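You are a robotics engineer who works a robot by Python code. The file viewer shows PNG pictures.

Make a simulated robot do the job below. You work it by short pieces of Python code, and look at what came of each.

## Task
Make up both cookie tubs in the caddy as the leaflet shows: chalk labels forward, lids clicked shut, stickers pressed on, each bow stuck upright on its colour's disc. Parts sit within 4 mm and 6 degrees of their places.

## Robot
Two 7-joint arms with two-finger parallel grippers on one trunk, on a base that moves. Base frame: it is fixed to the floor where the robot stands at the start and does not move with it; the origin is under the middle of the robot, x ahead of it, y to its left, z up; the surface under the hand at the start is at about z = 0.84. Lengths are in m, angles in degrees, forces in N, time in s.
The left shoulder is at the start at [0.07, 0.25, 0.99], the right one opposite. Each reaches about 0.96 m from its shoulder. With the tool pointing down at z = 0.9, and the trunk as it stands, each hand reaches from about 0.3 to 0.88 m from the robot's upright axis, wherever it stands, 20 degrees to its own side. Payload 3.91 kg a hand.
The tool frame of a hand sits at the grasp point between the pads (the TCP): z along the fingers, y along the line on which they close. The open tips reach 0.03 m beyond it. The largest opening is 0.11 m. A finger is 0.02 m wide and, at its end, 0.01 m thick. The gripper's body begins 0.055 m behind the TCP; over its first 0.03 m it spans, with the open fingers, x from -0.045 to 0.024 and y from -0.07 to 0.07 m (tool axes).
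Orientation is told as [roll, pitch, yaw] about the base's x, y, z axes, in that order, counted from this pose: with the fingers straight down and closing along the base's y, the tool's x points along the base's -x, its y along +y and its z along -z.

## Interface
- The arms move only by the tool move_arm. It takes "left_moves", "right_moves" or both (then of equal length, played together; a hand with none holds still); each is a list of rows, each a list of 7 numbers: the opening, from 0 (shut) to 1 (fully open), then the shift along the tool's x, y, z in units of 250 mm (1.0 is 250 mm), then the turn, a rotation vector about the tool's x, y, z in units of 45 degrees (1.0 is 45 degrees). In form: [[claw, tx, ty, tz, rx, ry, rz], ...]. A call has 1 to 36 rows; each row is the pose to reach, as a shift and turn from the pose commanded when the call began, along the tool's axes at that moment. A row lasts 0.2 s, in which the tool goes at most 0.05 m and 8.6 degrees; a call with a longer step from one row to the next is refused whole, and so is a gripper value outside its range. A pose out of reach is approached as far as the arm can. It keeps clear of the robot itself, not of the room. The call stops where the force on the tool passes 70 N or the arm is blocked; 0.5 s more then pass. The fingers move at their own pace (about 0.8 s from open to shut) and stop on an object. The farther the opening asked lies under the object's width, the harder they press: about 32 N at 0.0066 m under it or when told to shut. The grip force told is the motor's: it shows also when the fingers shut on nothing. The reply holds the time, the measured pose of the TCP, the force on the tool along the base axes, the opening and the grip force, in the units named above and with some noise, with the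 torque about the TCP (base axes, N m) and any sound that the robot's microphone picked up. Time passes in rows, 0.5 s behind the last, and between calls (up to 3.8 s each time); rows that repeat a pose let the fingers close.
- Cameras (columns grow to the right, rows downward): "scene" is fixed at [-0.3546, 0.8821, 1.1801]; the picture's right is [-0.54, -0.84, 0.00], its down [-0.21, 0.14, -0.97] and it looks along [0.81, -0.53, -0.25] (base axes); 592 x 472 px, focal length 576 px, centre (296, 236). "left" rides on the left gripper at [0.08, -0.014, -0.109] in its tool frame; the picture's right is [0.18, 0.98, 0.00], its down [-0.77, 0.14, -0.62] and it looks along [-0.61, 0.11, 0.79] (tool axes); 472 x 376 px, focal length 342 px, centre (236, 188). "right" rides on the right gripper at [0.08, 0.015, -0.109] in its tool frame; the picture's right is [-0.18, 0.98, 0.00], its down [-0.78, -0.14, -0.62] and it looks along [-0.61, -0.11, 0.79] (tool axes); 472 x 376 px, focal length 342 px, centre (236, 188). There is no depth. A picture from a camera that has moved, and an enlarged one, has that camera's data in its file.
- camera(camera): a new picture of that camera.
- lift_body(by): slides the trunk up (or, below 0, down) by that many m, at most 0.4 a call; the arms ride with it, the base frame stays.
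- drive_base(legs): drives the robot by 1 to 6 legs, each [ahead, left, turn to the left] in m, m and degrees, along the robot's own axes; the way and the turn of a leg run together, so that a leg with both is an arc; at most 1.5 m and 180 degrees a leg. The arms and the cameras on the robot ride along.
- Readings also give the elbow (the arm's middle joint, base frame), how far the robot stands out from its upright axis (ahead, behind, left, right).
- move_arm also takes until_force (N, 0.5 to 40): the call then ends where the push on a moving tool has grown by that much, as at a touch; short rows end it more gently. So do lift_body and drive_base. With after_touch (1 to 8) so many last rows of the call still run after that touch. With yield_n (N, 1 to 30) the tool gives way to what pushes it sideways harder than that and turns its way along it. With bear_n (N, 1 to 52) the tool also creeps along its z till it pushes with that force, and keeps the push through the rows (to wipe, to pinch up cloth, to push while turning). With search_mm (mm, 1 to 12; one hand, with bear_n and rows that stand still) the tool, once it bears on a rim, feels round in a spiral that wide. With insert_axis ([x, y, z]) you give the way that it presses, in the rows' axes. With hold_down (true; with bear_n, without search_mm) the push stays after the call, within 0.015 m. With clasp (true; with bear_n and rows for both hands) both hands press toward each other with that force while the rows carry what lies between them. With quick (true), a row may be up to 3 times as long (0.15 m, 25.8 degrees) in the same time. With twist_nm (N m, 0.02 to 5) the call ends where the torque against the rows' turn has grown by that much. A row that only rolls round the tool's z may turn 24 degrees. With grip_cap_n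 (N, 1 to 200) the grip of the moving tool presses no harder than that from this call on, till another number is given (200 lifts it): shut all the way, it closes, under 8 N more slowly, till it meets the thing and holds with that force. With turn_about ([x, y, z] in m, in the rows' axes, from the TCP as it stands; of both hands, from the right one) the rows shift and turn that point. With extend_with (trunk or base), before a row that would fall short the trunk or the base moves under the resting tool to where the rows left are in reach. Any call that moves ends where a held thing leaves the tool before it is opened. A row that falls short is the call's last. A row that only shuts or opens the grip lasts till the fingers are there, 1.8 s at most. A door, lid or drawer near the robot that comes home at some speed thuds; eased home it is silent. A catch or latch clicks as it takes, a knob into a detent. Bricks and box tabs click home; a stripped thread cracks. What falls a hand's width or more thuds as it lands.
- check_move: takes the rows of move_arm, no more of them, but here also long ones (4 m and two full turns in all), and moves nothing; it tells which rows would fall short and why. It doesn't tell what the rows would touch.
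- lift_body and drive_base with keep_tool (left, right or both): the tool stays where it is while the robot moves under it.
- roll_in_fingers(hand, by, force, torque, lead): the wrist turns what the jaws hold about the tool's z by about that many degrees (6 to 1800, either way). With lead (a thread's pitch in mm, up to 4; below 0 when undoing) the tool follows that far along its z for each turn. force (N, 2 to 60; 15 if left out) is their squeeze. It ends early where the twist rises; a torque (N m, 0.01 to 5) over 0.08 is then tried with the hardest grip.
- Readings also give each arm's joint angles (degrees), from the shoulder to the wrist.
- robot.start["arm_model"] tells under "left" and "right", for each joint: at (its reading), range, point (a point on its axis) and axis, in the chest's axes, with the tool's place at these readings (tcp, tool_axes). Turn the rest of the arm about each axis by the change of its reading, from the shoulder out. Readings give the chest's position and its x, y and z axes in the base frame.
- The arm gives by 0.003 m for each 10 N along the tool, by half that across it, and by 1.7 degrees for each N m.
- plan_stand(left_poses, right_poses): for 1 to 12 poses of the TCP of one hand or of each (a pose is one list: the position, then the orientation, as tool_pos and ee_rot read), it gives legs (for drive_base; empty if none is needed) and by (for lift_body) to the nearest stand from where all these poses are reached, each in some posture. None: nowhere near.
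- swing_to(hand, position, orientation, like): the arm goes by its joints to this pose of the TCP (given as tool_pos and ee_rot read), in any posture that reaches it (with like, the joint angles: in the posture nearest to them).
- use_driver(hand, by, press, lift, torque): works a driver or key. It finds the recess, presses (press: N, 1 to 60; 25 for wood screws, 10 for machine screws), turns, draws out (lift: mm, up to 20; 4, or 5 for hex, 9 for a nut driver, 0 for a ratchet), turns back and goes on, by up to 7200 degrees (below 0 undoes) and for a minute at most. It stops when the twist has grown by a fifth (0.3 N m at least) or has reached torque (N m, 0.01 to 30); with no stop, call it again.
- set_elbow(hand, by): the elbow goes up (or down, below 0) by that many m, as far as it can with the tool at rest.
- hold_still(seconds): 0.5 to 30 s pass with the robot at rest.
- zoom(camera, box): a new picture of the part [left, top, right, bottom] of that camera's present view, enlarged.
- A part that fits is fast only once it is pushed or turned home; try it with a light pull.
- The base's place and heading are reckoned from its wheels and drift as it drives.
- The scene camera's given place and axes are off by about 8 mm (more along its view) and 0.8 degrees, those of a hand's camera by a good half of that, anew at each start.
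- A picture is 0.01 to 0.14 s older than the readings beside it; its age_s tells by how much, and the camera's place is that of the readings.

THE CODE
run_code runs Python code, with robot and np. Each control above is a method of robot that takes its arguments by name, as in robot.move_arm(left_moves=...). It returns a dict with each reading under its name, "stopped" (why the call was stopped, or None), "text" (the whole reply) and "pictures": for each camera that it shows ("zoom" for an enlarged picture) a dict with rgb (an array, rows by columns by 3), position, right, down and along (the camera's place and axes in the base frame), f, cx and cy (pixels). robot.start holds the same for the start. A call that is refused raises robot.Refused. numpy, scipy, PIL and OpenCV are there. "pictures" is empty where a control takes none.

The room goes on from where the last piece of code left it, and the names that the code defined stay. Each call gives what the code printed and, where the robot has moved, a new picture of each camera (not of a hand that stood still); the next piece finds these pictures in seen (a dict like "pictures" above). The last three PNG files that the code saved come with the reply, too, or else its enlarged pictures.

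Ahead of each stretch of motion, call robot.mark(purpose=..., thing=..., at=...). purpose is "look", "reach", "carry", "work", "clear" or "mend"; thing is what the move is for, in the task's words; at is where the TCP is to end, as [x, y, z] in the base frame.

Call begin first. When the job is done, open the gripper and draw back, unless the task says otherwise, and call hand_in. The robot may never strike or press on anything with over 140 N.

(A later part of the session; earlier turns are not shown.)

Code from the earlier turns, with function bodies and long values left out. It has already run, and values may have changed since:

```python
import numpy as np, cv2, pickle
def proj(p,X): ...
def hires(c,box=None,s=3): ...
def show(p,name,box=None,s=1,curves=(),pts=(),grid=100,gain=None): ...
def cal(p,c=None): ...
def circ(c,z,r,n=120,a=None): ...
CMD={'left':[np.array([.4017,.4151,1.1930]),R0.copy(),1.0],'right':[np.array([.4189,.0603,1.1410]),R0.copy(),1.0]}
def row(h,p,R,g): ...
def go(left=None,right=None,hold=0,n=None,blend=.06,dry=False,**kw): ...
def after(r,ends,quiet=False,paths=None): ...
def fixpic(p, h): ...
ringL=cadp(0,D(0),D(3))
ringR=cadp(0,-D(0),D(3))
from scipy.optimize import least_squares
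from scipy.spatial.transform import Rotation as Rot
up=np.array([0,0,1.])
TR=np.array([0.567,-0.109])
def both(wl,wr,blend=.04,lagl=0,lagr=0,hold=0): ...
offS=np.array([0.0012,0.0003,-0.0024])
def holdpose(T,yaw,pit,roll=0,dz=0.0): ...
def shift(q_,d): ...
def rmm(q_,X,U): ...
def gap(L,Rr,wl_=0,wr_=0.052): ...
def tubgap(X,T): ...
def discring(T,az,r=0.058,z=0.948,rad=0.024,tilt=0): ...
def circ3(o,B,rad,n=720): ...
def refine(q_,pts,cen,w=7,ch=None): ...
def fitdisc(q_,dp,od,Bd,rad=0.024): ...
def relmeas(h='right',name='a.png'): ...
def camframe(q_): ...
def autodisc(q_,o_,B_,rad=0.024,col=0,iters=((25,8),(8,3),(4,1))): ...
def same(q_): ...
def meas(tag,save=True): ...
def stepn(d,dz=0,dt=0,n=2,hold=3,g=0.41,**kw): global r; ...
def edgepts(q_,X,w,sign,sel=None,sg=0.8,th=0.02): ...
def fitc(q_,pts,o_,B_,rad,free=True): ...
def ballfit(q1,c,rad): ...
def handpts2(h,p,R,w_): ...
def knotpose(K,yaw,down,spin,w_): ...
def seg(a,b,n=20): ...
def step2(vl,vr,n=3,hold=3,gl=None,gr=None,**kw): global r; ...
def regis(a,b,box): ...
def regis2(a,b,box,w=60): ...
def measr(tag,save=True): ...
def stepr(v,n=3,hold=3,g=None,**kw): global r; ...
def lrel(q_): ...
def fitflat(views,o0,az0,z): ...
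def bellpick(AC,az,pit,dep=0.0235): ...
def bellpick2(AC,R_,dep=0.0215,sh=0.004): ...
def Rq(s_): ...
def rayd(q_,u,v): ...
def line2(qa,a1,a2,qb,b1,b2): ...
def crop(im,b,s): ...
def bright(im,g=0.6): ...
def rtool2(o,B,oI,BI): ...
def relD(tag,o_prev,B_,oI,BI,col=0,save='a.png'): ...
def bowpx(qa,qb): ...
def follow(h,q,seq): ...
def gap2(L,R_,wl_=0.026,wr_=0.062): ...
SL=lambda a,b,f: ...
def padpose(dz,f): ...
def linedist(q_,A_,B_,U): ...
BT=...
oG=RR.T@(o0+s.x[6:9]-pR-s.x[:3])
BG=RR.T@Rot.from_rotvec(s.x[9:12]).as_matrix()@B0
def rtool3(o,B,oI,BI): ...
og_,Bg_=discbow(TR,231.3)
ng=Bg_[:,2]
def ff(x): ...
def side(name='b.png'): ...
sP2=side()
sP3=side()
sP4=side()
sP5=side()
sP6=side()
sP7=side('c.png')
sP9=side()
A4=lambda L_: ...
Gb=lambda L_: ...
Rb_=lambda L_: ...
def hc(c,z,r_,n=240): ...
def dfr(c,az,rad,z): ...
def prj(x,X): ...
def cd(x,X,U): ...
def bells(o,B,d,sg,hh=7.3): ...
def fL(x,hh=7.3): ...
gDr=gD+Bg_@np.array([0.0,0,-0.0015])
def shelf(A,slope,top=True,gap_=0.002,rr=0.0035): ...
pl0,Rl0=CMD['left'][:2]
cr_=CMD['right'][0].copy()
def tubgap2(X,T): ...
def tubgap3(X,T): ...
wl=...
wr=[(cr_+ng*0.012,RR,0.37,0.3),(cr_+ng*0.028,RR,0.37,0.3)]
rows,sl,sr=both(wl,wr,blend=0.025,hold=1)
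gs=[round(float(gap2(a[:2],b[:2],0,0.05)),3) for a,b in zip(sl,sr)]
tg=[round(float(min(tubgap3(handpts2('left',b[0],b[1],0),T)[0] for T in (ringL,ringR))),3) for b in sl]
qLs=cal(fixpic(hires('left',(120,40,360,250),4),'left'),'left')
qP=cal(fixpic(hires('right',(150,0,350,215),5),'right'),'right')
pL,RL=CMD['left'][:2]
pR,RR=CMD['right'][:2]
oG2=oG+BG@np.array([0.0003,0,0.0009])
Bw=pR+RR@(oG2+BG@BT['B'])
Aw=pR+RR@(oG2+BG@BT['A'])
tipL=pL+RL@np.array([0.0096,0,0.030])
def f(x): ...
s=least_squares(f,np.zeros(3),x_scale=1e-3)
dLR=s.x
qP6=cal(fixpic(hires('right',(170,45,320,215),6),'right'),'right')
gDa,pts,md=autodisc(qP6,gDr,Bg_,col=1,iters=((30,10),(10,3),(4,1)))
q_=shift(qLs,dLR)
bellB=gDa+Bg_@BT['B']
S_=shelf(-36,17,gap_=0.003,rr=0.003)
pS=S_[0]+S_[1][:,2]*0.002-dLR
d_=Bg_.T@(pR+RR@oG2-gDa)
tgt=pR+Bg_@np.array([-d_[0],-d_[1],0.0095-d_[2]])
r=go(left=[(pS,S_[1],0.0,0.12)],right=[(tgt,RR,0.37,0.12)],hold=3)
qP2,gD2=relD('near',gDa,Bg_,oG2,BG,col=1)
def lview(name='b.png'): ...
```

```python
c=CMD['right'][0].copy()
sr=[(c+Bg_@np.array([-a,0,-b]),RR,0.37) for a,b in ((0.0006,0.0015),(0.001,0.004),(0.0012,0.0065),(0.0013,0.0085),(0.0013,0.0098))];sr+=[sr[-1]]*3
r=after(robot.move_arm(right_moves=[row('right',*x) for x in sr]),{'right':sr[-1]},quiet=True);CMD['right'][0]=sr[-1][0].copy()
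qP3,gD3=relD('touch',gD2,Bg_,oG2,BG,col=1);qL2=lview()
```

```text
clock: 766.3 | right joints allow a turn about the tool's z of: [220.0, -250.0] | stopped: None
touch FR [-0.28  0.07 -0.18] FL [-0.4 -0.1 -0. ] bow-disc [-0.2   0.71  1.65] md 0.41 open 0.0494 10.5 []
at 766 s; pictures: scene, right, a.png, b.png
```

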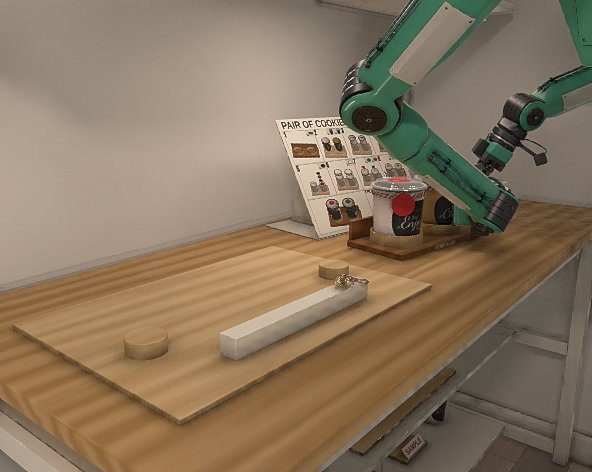

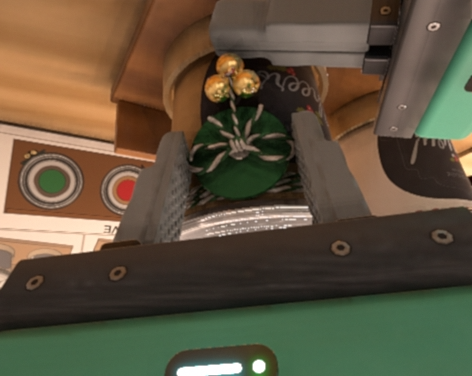

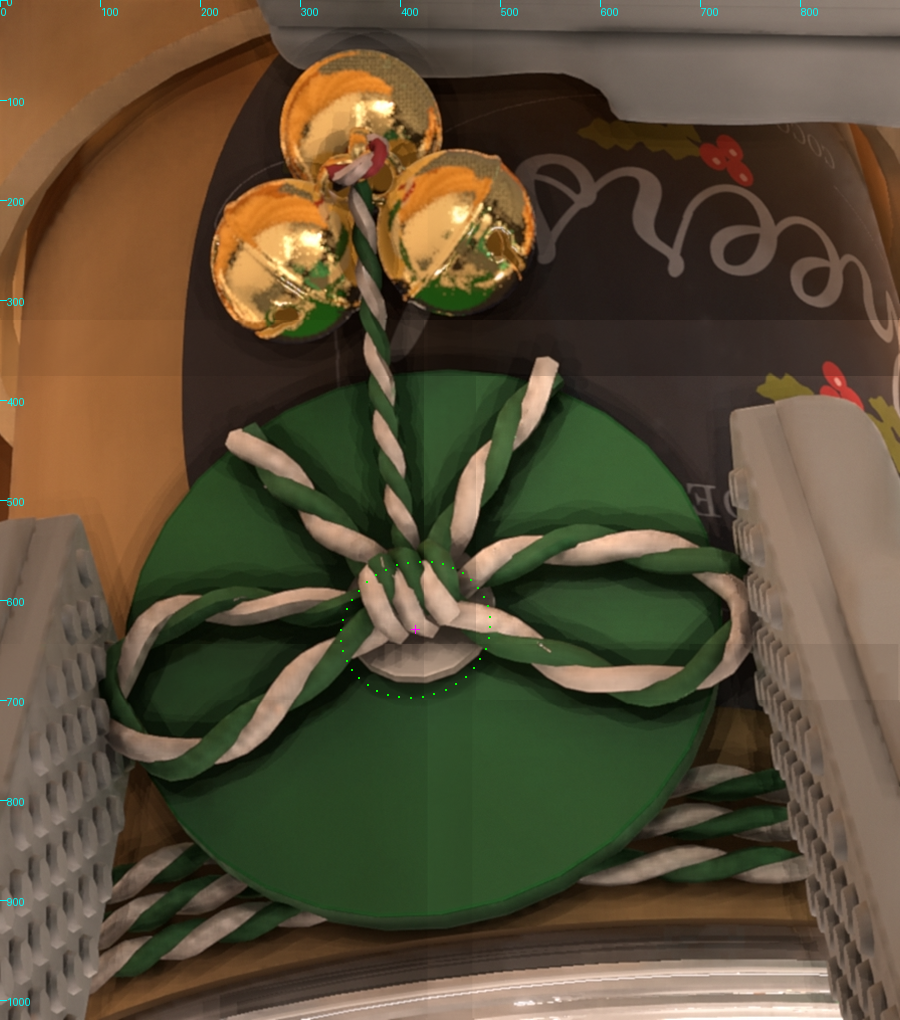

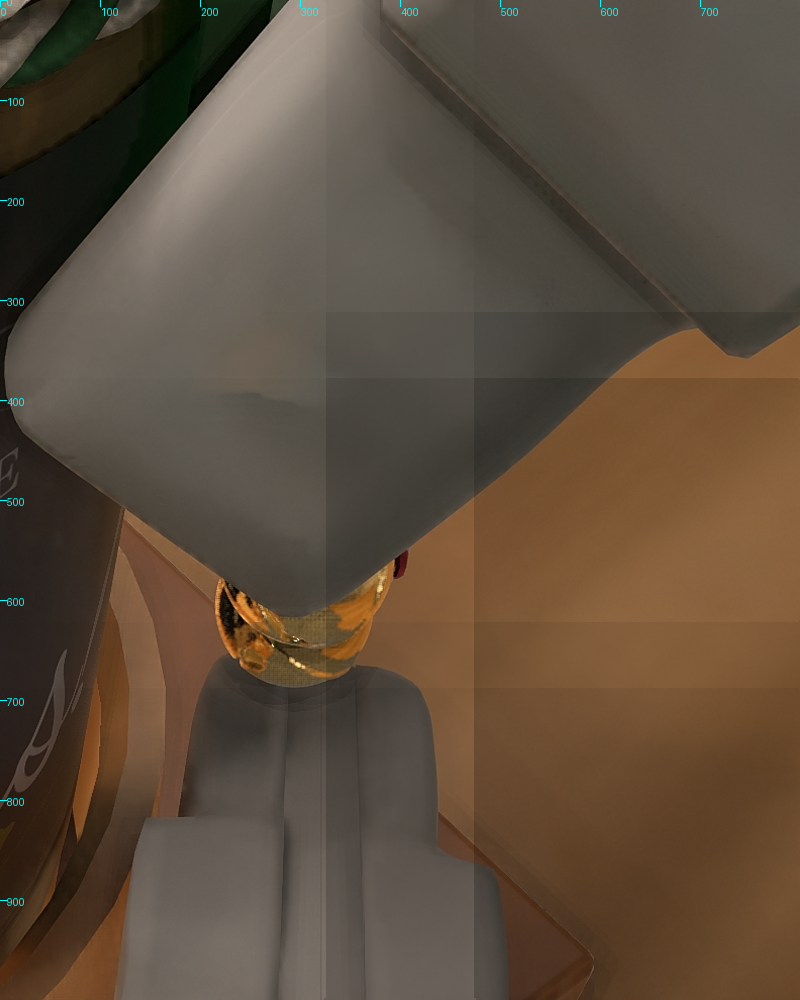

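```python
c=CMD['right'][0].copy()
sr=[(c+Bg_@np.array([a,-t_,-b]),RR,0.37) for a,t_,b in ((0.0003,0.0005,0.0006),(0.0004,0.0006,0.0014),(0.0004,0.0006,0.0022),(0.0005,0.0006,0.003),(0.0007,0.0006,0.0038),(0.001,0.0006,0.0046),(0.0013,0.0006,0.0054))];sr+=[sr[-1]]*8
r=after(robot.move_arm(right_moves=[row('right',*x) for x in sr]),{'right':sr[-1]},quiet=True);CMD['right'][0]=sr[-1][0].copy()
qP4,gD4=relD('press',gD3,Bg_,oG2,BG,col=1);qL3=lview();print(bowpx(qP3,qP4))
qP4w=cal(fixpic(hires('right',(190,0,290,110),9),'right'),'right');show(qP4w,'c.png')
```

```text
clock: 769.4 | right joints allow a turn about the tool's z of: [220.0, -250.0] | stopped: None
press FR [3.46 0.98 6.27] FL [ 0.1 -0.2  0. ] bow-disc [-2.21  0.3  -4.6 ] md 1.63 open 0.0494 11.3 []
(array([0.6, 1.2]), array([-0.4,  0.2]), array([-1.3, -4.4]))
at 769 s; pictures: scene, a.png, b.png, c.png
```

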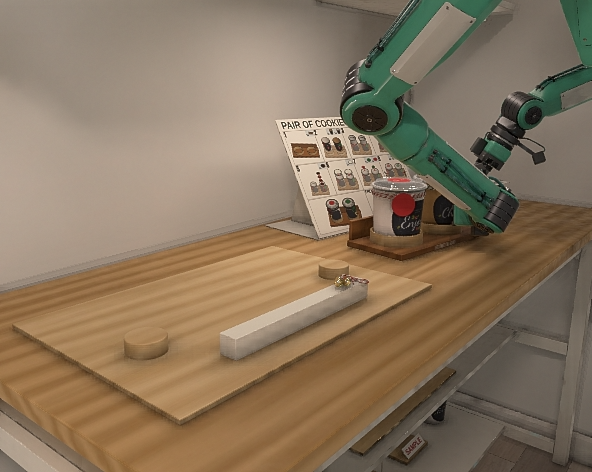

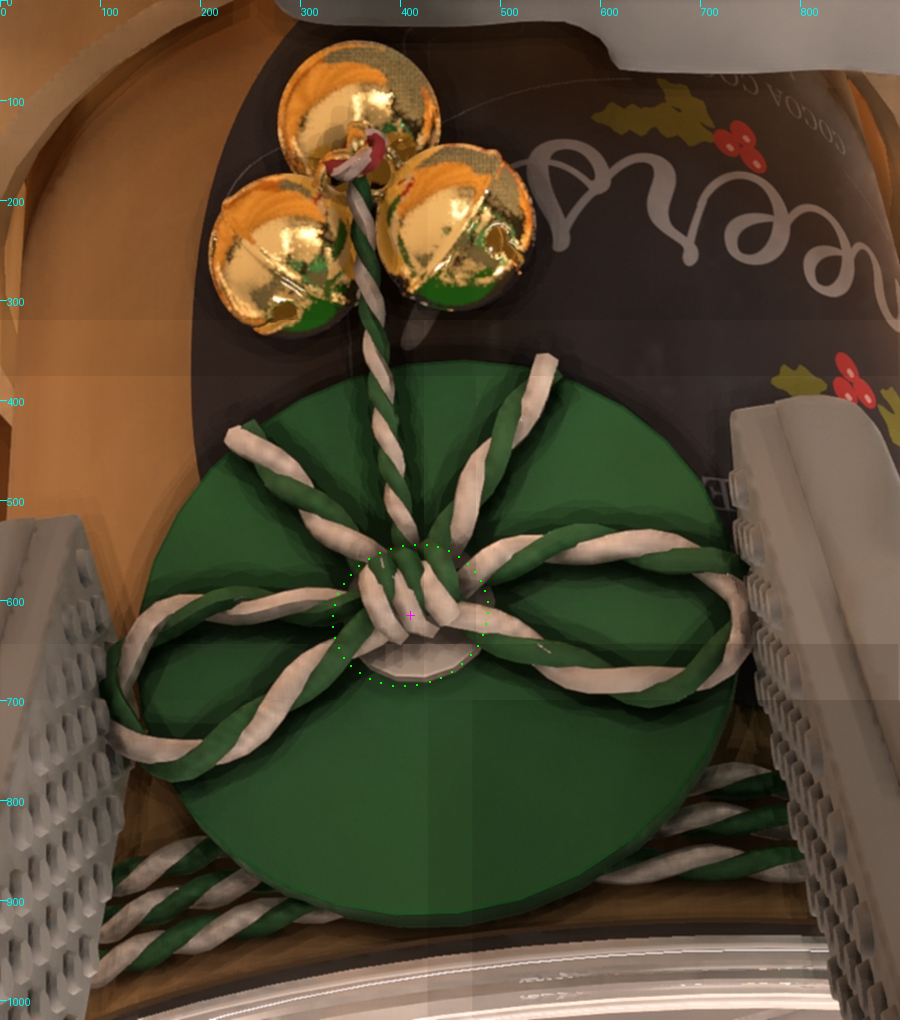

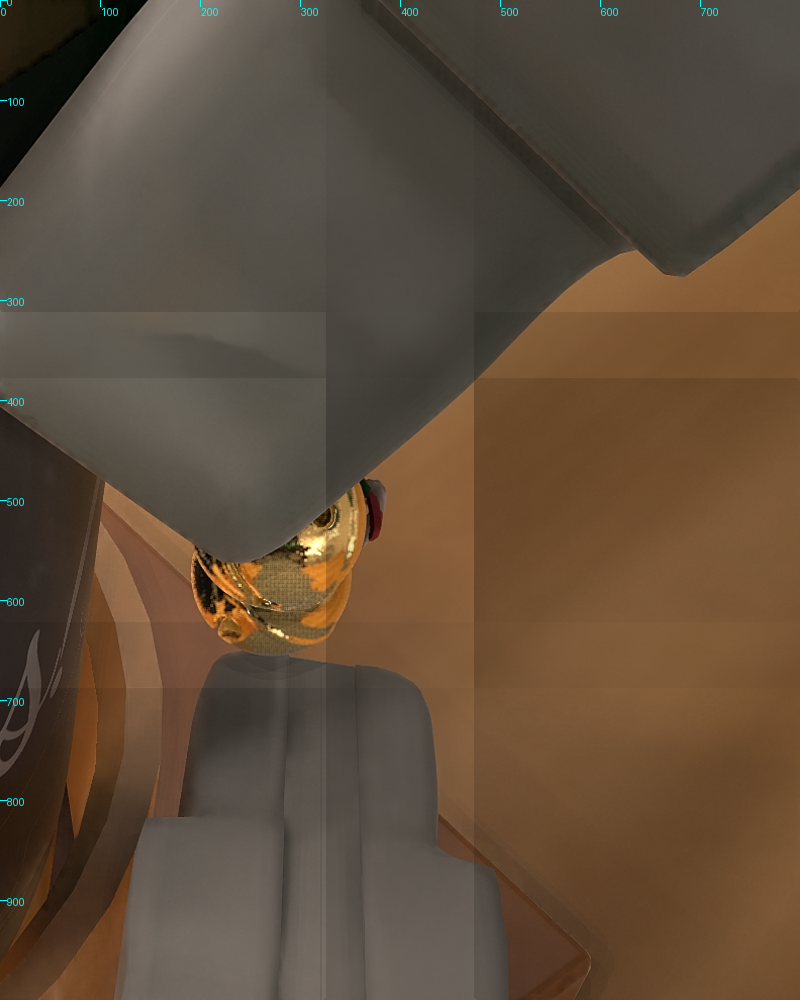

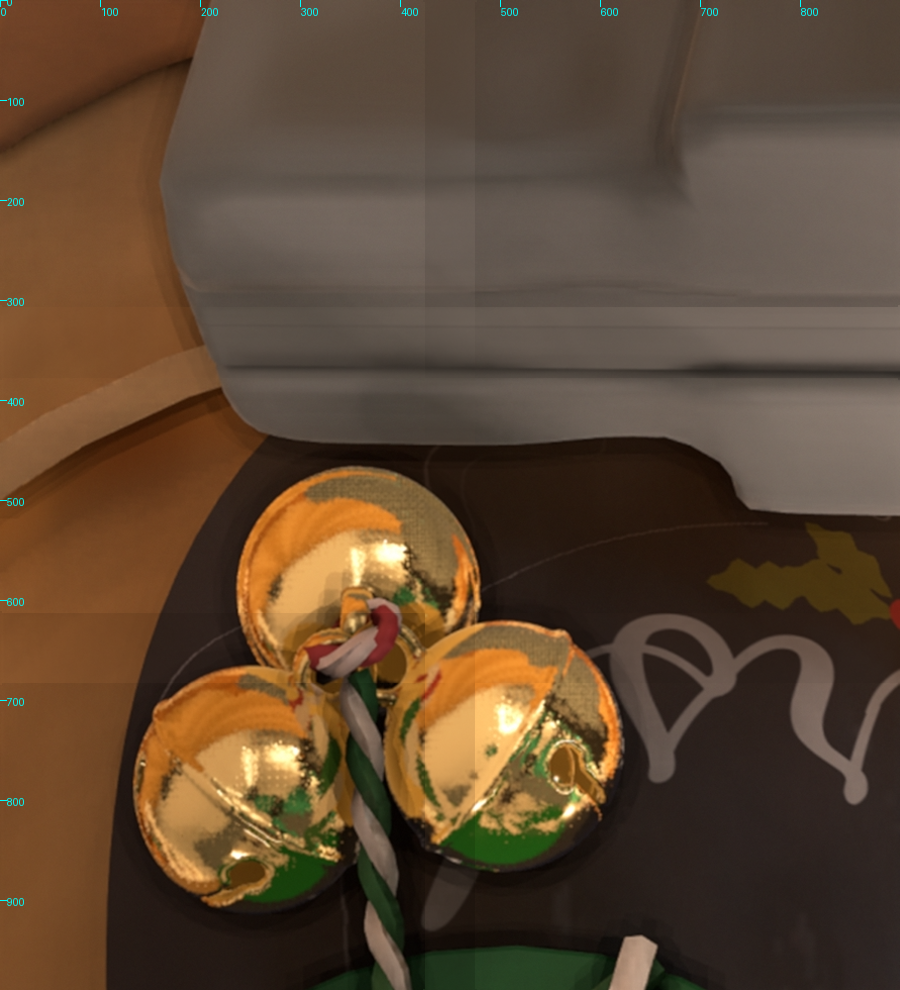

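```python
pL,RL=CMD['left'][:2];pR,RR=CMD['right'][:2]
qLc=cal(fixpic(qL3,'left'),'left')
tipL=pL+RL@np.array([0.0096,0,0.030]);e2=pL+RL@np.array([0.0096,0,0.0])
def f(x):
    Bw=pR+RR@(oG2+BG@BT['B'])+x[3:6];d=x[:3]
    return np.r_[rmm(shift(qLc,d),[Bw],[(271,576)])/0.2,rmm(qP4w,[Bw],[(359,587)])/0.2,rmm(qP4w,[tipL+d],[(203,327)])/0.4,linedist(qP4w,tipL+d,e2+d,[(700,326)])/0.3,(d-dLR)/0.002,x[3:6]/0.0008]
s=least_squares(f,np.r_[dLR,0,0,0],x_scale=1e-3);print(np.round(s.fun,1),np.round(s.x*1e3,1))
Bl=RL.T@(pR+RR@(oG2+BG@BT['B'])+s.x[3:6]-pL-s.x[:3]);print('bell B in left tool frame',Bl*1e3,'gap',(Bl[0]-0.0096-0.007)*1e3)
drop=(Bl[0]-0.0166)/RL[2,0];print('lands at',(Bl+RL.T@(-up*drop))*1e3)
```

```text
[-0.1  0.2 -0.1  0.3  0.3  0.   0.2  0.6  0.6 -0.8 -0.6 -0.5 -0.2] [-0.2  3.9 -3.3 -0.5 -0.4 -0.1]
bell B in left tool frame [21.6612 -6.3367 20.0647] gap 5.061247517430094
lands at [16.6    -6.3367 21.612 ]
at 769 s; pictures: none, as the robot has not moved
```

```python
step2(up*0.0015-ng*0.001,np.zeros(3),n=2,hold=1)
print(r['left_force'],r['right_force'])
qP5,gD5=relD('before',gD3,Bg_,oG2,BG,col=1,save=None);qL4=hires('left',(170,0,330,200),5)
robot.mark(purpose='clear',thing='green bow',at=list(map(float,CMD['right'][0]+ng*0.004)))
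c=CMD['right'][0].copy()
sr=[(c,RR,0.49)]*3+[(c+ng*d_,RR,0.49) for d_ in (0.0015,0.003,0.004,0.004,0.004,0.004)]
r=after(robot.move_arm(right_moves=[row('right',*x) for x in sr]),{'right':sr[-1]},quiet=True);CMD['right']=[sr[-1][0].copy(),RR,0.49]
qP6,gD6=relD('let go',gD3,Bg_,oG2,BG,col=1);qL5=lview()
```

```text
clock: 770.1 | left joints allow a turn about the tool's z of: [130.0, -320.0] | right joints allow a turn about the tool's z of: [220.0, -250.0] | stopped: None
[]
[0.0, 0.0, 0.7] [-4.7, -4.4, 4.1]
before FR [4.1  0.92 6.37] FL [0.  0.  0.7] bow-disc [-2.2   0.29 -4.52] md 1.59 open 0.0494 11.1 []
clock: 773.1 | right joints allow a turn about the tool's z of: [220.0, -250.0] | stopped: None
let go FR [-0.02  0.02  0.26] FL [ 0.3 -0.3 -0.5] bow-disc [-0.02 -1.42  0.42] md 0.74 open 0.0535 0.1 []
at 773 s; pictures: scene, right, a.png, b.png
```

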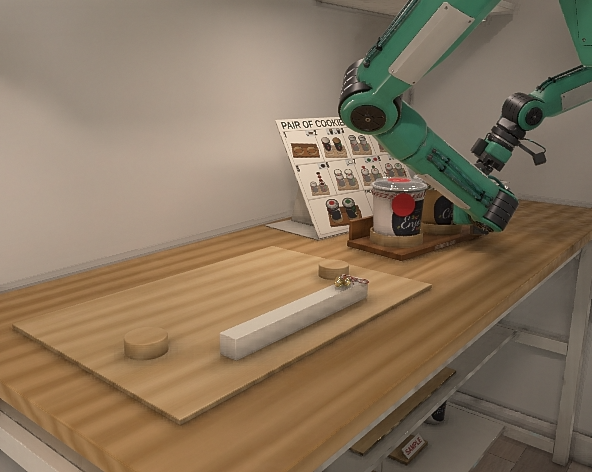

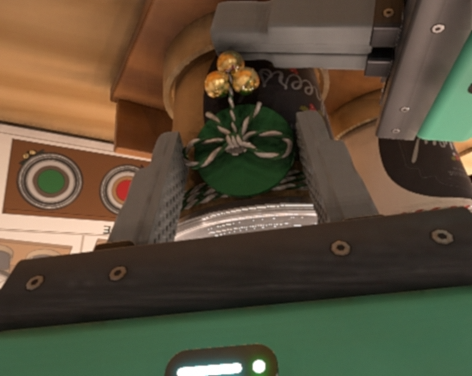

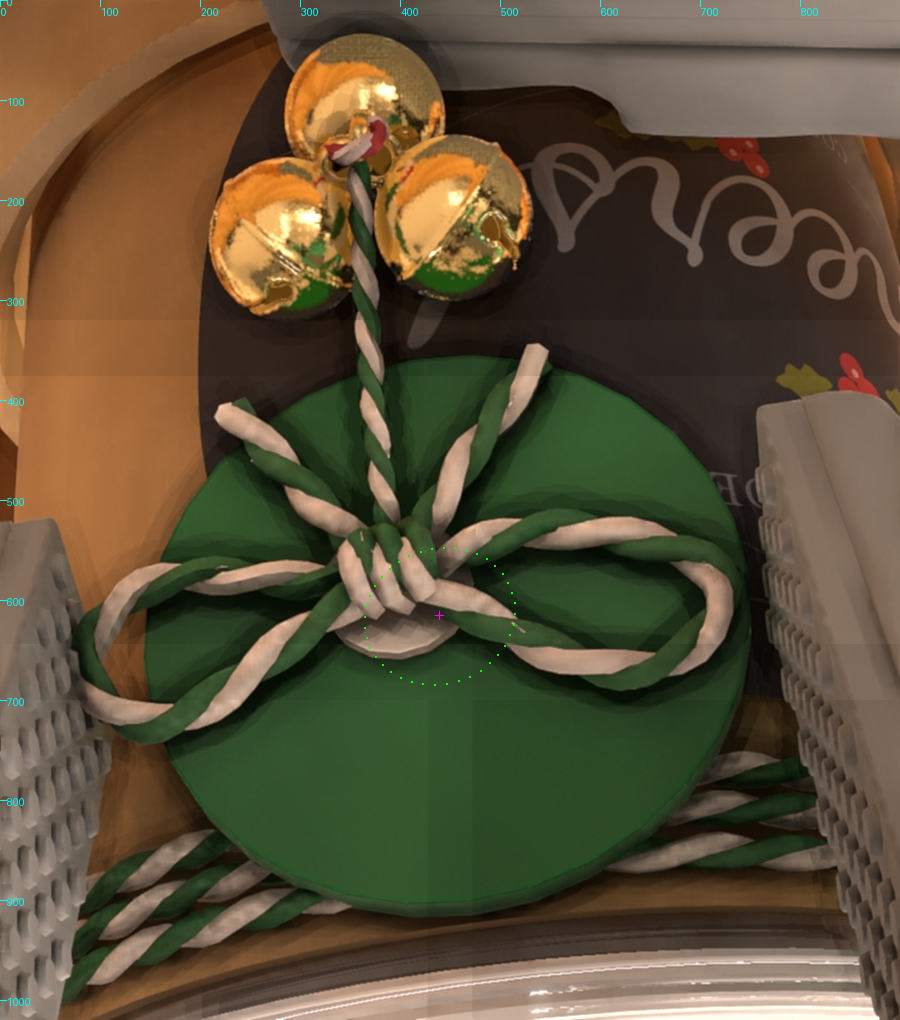

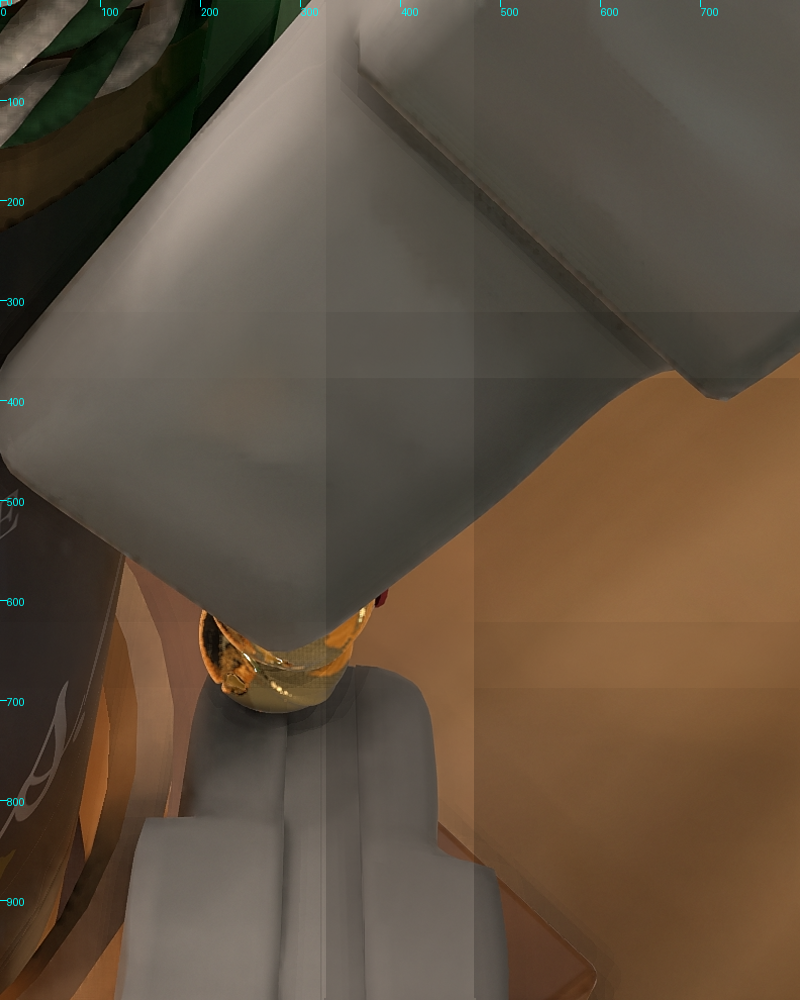

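```python
regs={'lid':(20,60,150,230),'twine':(25,290,120,430),'text':(20,640,100,760),'edge':(30,880,95,985),'discbot':(100,670,150,740)}
for nm,q_ in (('gap',sP3),('0.4N',sP4),('2.8N',sP5),('18.7N',sP6),('4.9N',sP7),('back',sP9)):
    out=[]
    for k,b in regs.items():
        try:
            d=regis2(q_['rgb'],sP2['rgb'],b,19) ;out.append(f'{k} {-d[0]*0.1:5.2f},{d[1]*0.1:5.2f}')
        except Exception as e: out.append(k+' -')
    print(f'{nm:6s}',' | '.join(out))
```

```text
gap    lid  0.02, 0.01 | twine -0.07,-0.00 | text -0.01, 0.04 | edge -0.04, 0.12 | discbot -0.05,-0.03
0.4N   lid  0.03, 0.03 | twine -1.53, 0.21 | text -1.32, 0.21 | edge -1.19, 0.15 | discbot -0.85, 0.16
2.8N   lid -0.56, 0.08 | twine -2.02, 0.50 | text -2.30, 0.37 | edge -1.92, 0.41 | discbot -1.62, 0.35
18.7N  lid -1.78, 0.22 | twine  2.53,-1.82 | text -1.80, 1.50 | edge -3.28,-0.82 | discbot -2.82, 0.78
4.9N   lid -1.55, 0.05 | twine -2.65, 1.45 | text -1.44, 1.14 | edge -3.00,-1.25 | discbot -2.35, 0.48
back   lid -1.23, 0.09 | twine -2.02, 0.37 | text -20.12, 0.15 | edge -1.91, 0.21 | discbot -1.26, 0.11
at 773 s; pictures: none, as the robot has not moved
```

```python
robot.mark(purpose='mend',thing='green bow',at=list(map(float,CMD['right'][0]-up*0.002)))
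c0=CMD['right'][0].copy();c=c0-up*0.002-Bg_[:,1]*0.0003
rows=[row('right',c0+(c-c0)*f_,RR,g) for f_,g in ((0.5,0.49),(1,0.49),(1,0.455),(1,0.42),(1,0.39),(1,0.37),(1,0.37),(1,0.37),(1,0.37))]
r=after(robot.move_arm(right_moves=rows,grip_cap_n=13),{'right':(c,RR,0.37)},quiet=True);CMD['right']=[c.copy(),RR,0.37]
qP7,gD7=relD('regrip',gD3,Bg_,oG2,BG,col=1);qL6=lview();print(bowpx(qP3,qP7))
```

```text
clock: 775.5 | right joints allow a turn about the tool's z of: [220.0, -250.0] | stopped: None
regrip FR [0.17 0.17 0.28] FL [-0.   0.2 -0.2] bow-disc [-0.67 -0.72  1.23] md 0.46 open 0.0494 12.1 []
(array([ -3.6, -18.3]), array([ -2.2, -16.9]), array([ 0.6, -8.7]))
at 776 s; pictures: scene, right, a.png, b.png
```

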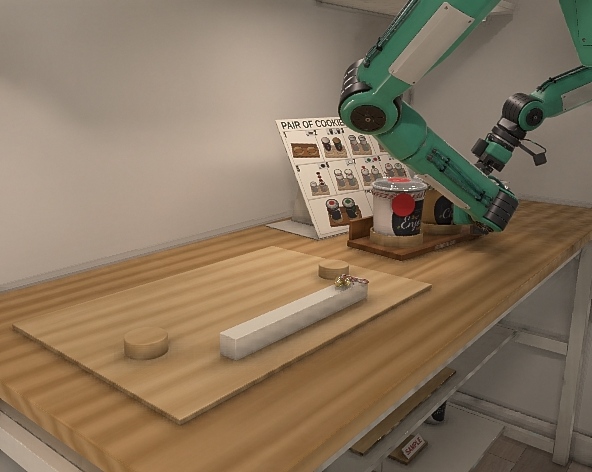

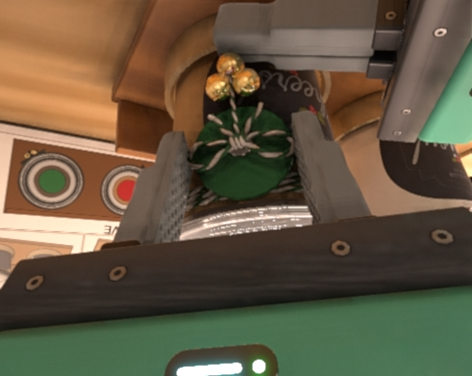

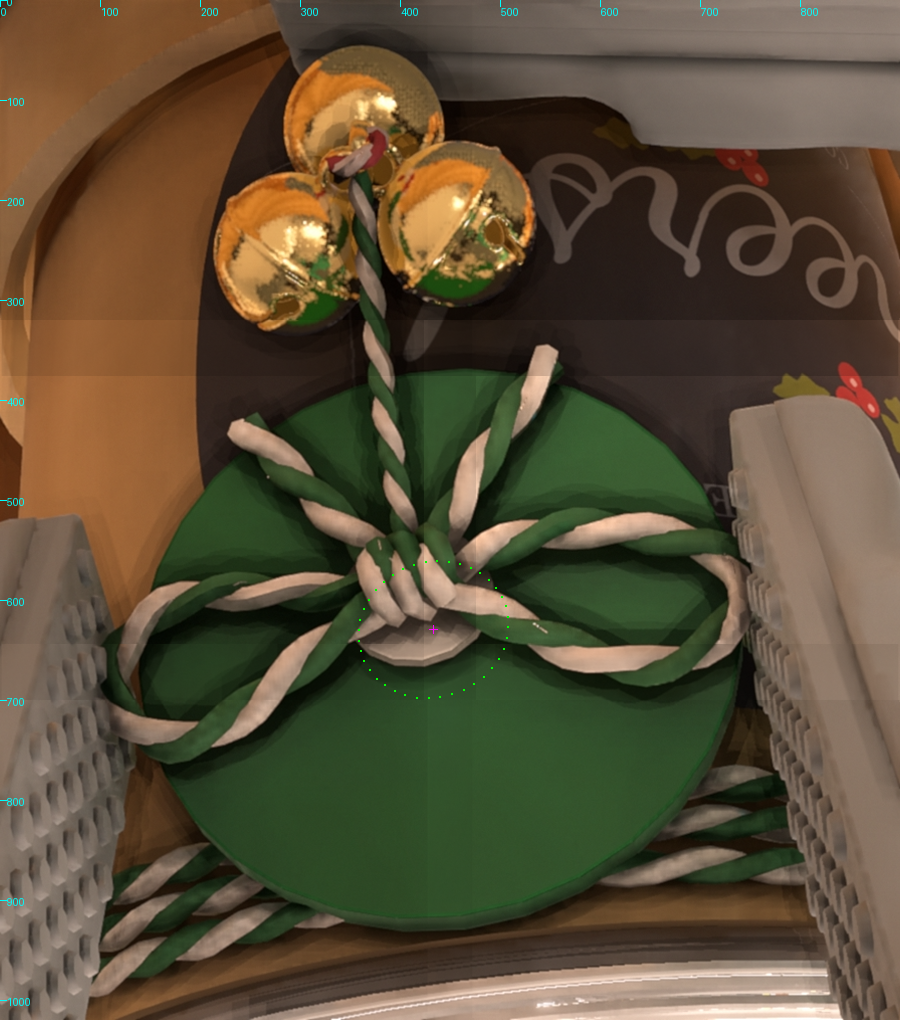

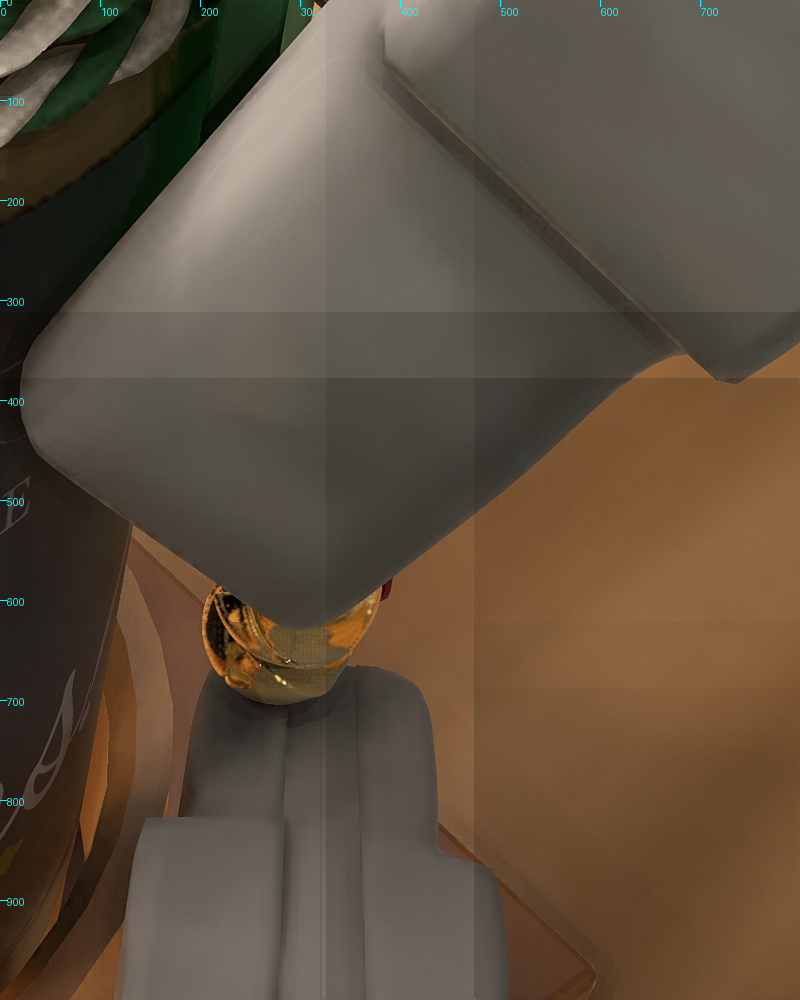

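```python
pL,RL=CMD['left'][:2];pR,RR=CMD['right'][:2]
# new pose of the bow in the fingers, from the hand camera
vr={'B':(364,124),'C':(295,252),'A':(457,223),'tR':(245,423),'tL':(550,357),'k':(408,574)}
def f(x):
    o=oG2+x[:3];B=BG@Rot.from_rotvec(x[3:]).as_matrix()
    return np.r_[rmm(qP7,[pR+RR@(o+B@BT[k]) for k in vr],list(vr.values()))/0.2,rmm(qP7,[pR+RR@(o+B@(BT['pad']+np.array([0.006,0,0])))],[(409,666)])/0.4,x[:3]/0.001,x[3:]/0.03]
s=least_squares(f,np.zeros(6),x_scale=[1e-3]*3+[.02]*3,loss='soft_l1');print(np.round(s.fun,1),BG.T@s.x[:3]*1e3,np.degrees(s.x[3:]))
oG3=oG2+s.x[:3];BG3=BG@Rot.from_rotvec(s.x[3:]).as_matrix();print('loop ends in tool',oG3+BG3@np.array([0.0036,0,0.0027]))
HG=holdpose(TR+np.array([0.0005,0.0008]),-88,-29)
wl=[(pL-RL[:,2]*0.03+ng*0.004-up*0.002,RL,0.0,0.45),(pL-RL[:,2]*0.075+ng*0.012+up*0.008,RL,0.0,0.9),(np.array([0.40,-0.04,1.01]),SL(HG[1],RL,0.72),0.0,1.0),(np.array([0.47,-0.01,1.075]),SL(HG[1],RL,0.3),0.0,1.0),(HG[0]+up*0.03,HG[1],0.0,1.0),(HG[0]+up*0.004,HG[1],0.0,0.4)]
wr=[(pR+up*0.002+ng*0.002,RR,0.37,0.1),(pR+up*0.002+ng*0.026,RR,0.37,0.15)]
rows,sl,sr=both(wl,wr,blend=0.025,hold=0)
gs=[round(float(gap2(a[:2],b[:2],0,0.05)),3) for a,b in zip(sl,sr)];print(gs)
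tg=[round(float(min(tubgap3(handpts2('left',b[0]+dLR,b[1],0),T)[0] for T in (ringL,ringR))),3) for b in sl];print(tg)
```

```text
[ 0.1 -0.8 -1.2  0.6 -0.1 -0.   0.9 -0.6 -0.2  5.  -0.1 -0.6  2.8  0.7  1.1 -0.1  0.3  0.4 -1.1 -0.4] [-0.8323 -0.0615  0.8163] [ 0.6723 -1.9118 -0.7367]
loop ends in tool [ 0.0002 -0.0004  0.0217]
26 min dist 0.077 every row is in reach
[0.015, 0.029, 0.025, 0.033, 0.046, 0.056, 0.071, 0.08, 0.085, 0.088, 0.09, 0.089, 0.086, 0.081, 0.084, 0.094, 0.097, 0.097, 0.093, 0.084, 0.079, 0.077, 0.075, 0.075, 0.068, 0.064]
[0.003, 0.009, 0.028, 0.045, 0.052, 0.061, 0.065, 0.077, 0.076, 0.07, 0.065, 0.059, 0.054, 0.051, 0.049, 0.05, 0.051, 0.052, 0.05, 0.05, 0.039, 0.033, 0.03, 0.022, 0.008, 0.002]
at 776 s; pictures: scene
```

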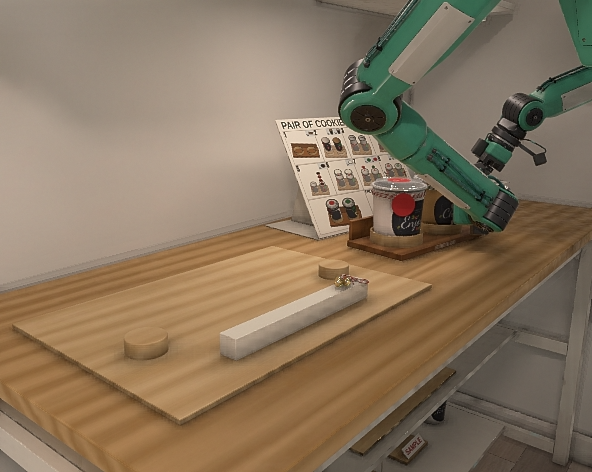

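```python
robot.mark(purpose='reach',thing='cocoa tub, to hold it down',at=list(map(float,HG[0])))
r=after(robot.move_arm(**rows),{'left':sl[-1],'right':sr[-1]})
oG,BG=oG3,BG3
qP,gD=relD('clear',gDa,Bg_,oG,BG,col=1)
sP=cal(hires('scene',(440,165,490,225),17),'scene');pR,RR=CMD['right'][:2]
show(sP,'b.png',curves=[proj(sP,circ3(gD-offS,Bg_,0.024,90))],pts=proj(sP,np.array([pR+RR@(oG+BG@BT[k])-offS for k in BT])))
print('tilt',Rot.from_matrix(Bg_.T@RR@BG).as_rotvec(degrees=True))
```

```text
left pos [ 0.5669 -0.0949  1.0222] rot [0.0, -28.8, -88.2] err mm [-0.1 -1.2 -2.2] [ 0.2  0.  -0.2] F [-0.3, 0.4, -0.5] T [0.01, -0.02, 0.04] open 0.0001 grip 12.2 q [45.4, 10.4, -61.0, 85.6, 57.9, -75.0, -29.8]
right pos [ 0.5086 -0.1866  0.9699] rot [-0.6, -30.8, 50.1] err mm [-0.2 -0.9  1.8] [-0.4 -0.2  0. ] F [-0.6, 0.0, -0.5] T [0.02, -0.04, 0.0] open 0.0494 grip 12.5 q [61.1, 53.8, -99.8, 112.3, 45.3, -38.5, 25.1]
clock: 781.2 | left joints allow a turn about the tool's z of: [150.0, -180.0] | right joints allow a turn about the tool's z of: [220.0, -250.0] | stopped: None
clear FR [-0.5   0.47  0.38] FL [-0.3  0.4 -0.5] bow-disc [-0.78 -0.69 26.11] md 0.87 open 0.0494 12.5 []
tilt [ 0.6723 -1.9118 -0.7367]
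at 781 s; pictures: scene, right, left, a.png, b.png
```

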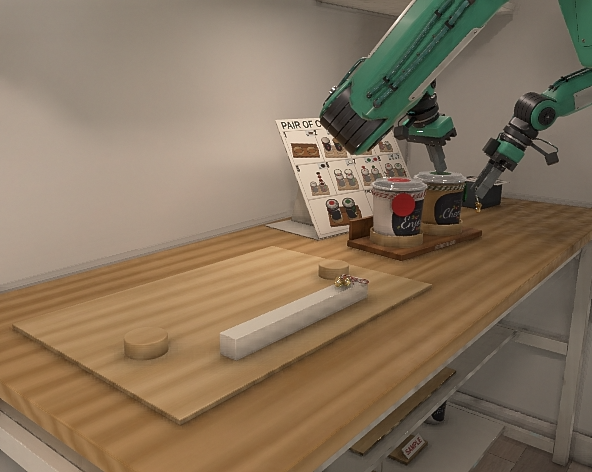

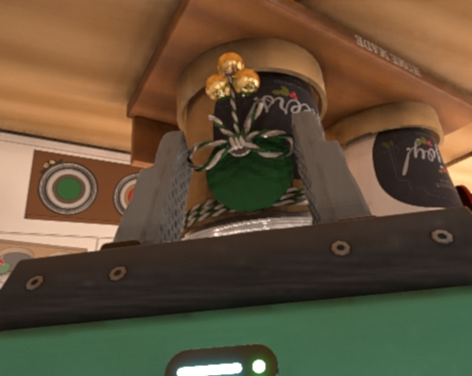

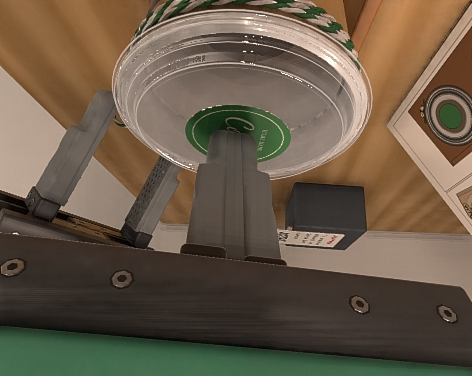

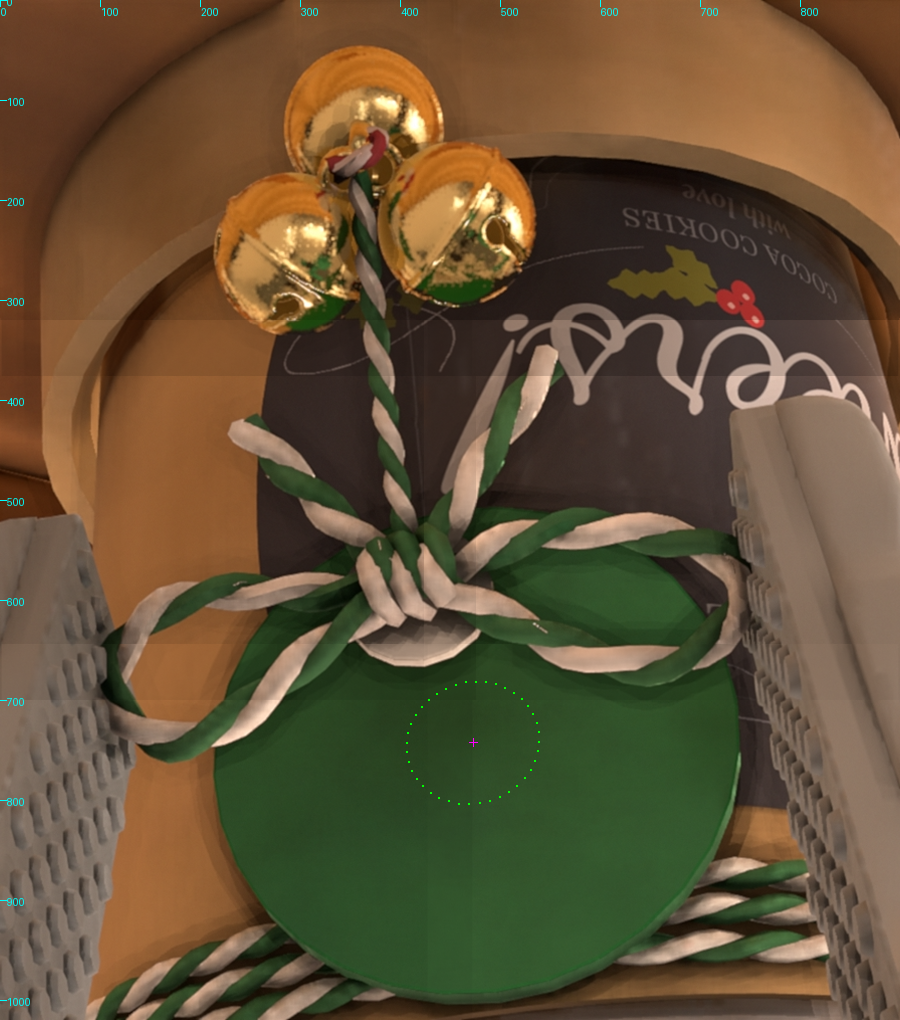

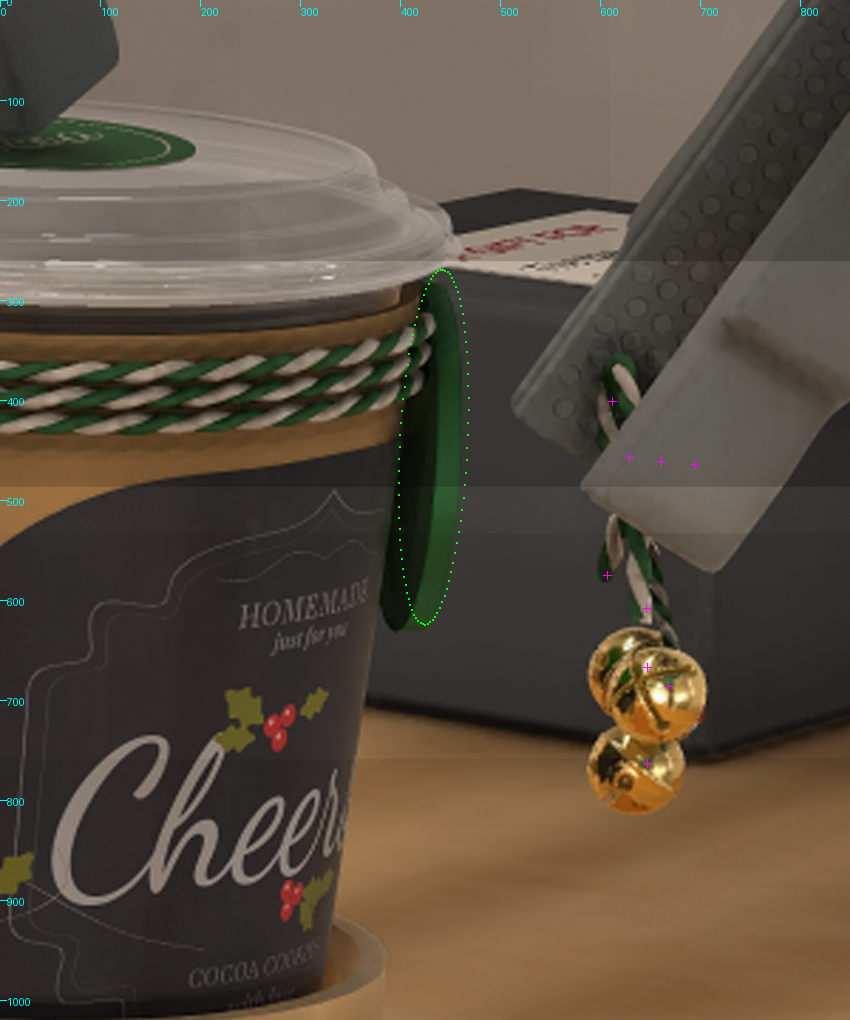

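```python
cl=CMD['left'][0].copy();Rl=CMD['left'][1].copy();cr_=CMD['right'][0].copy();R0r=CMD['right'][1].copy()
tgt,RRn=rtool3(gD+ng*0.0085+up*0.0006,Bg_,oG,BG)
zl=[0.002,0.0045,0.007,0.0095,0.012,0.014,0.0155,0.0165,0.0165,0.0165,0.0165];ss=[0.05,0.15,0.3,0.45,0.6,0.75,0.88,0.96,1,1,1]
robot.mark(purpose='work',thing='cocoa tub held down, green bow brought to its disc',at=list(map(float,tgt)))
r=after(robot.move_arm(left_moves=[row('left',cl-up*z,Rl,0) for z in zl],right_moves=[row('right',cr_+(tgt-cr_)*s_,SL(R0r,RRn,s_),0.37) for s_ in ss],grip_cap_n=28),{'left':(cl-up*zl[-1],Rl,0.),'right':(tgt,RRn,0.37)},quiet=True)
CMD['left'][0]=cl-up*zl[-1];CMD['right']=[tgt.copy(),RRn,0.37];RR=RRn
qP2,gD2=relD('hold',gD,Bg_,oG,BG,col=1);sP2=side()
```

```text
clock: 784.0 | left joints allow a turn about the tool's z of: [150.0, -180.0] | right joints allow a turn about the tool's z of: [220.0, -250.0] | stopped: None
hold FR [-0.2   0.14  0.08] FL [-1.   2.  28.6] bow-disc [ 0.47 -0.2   8.84] md 0.98 open 0.0489 25.0 []
at 784 s; pictures: scene, right, a.png, b.png
```

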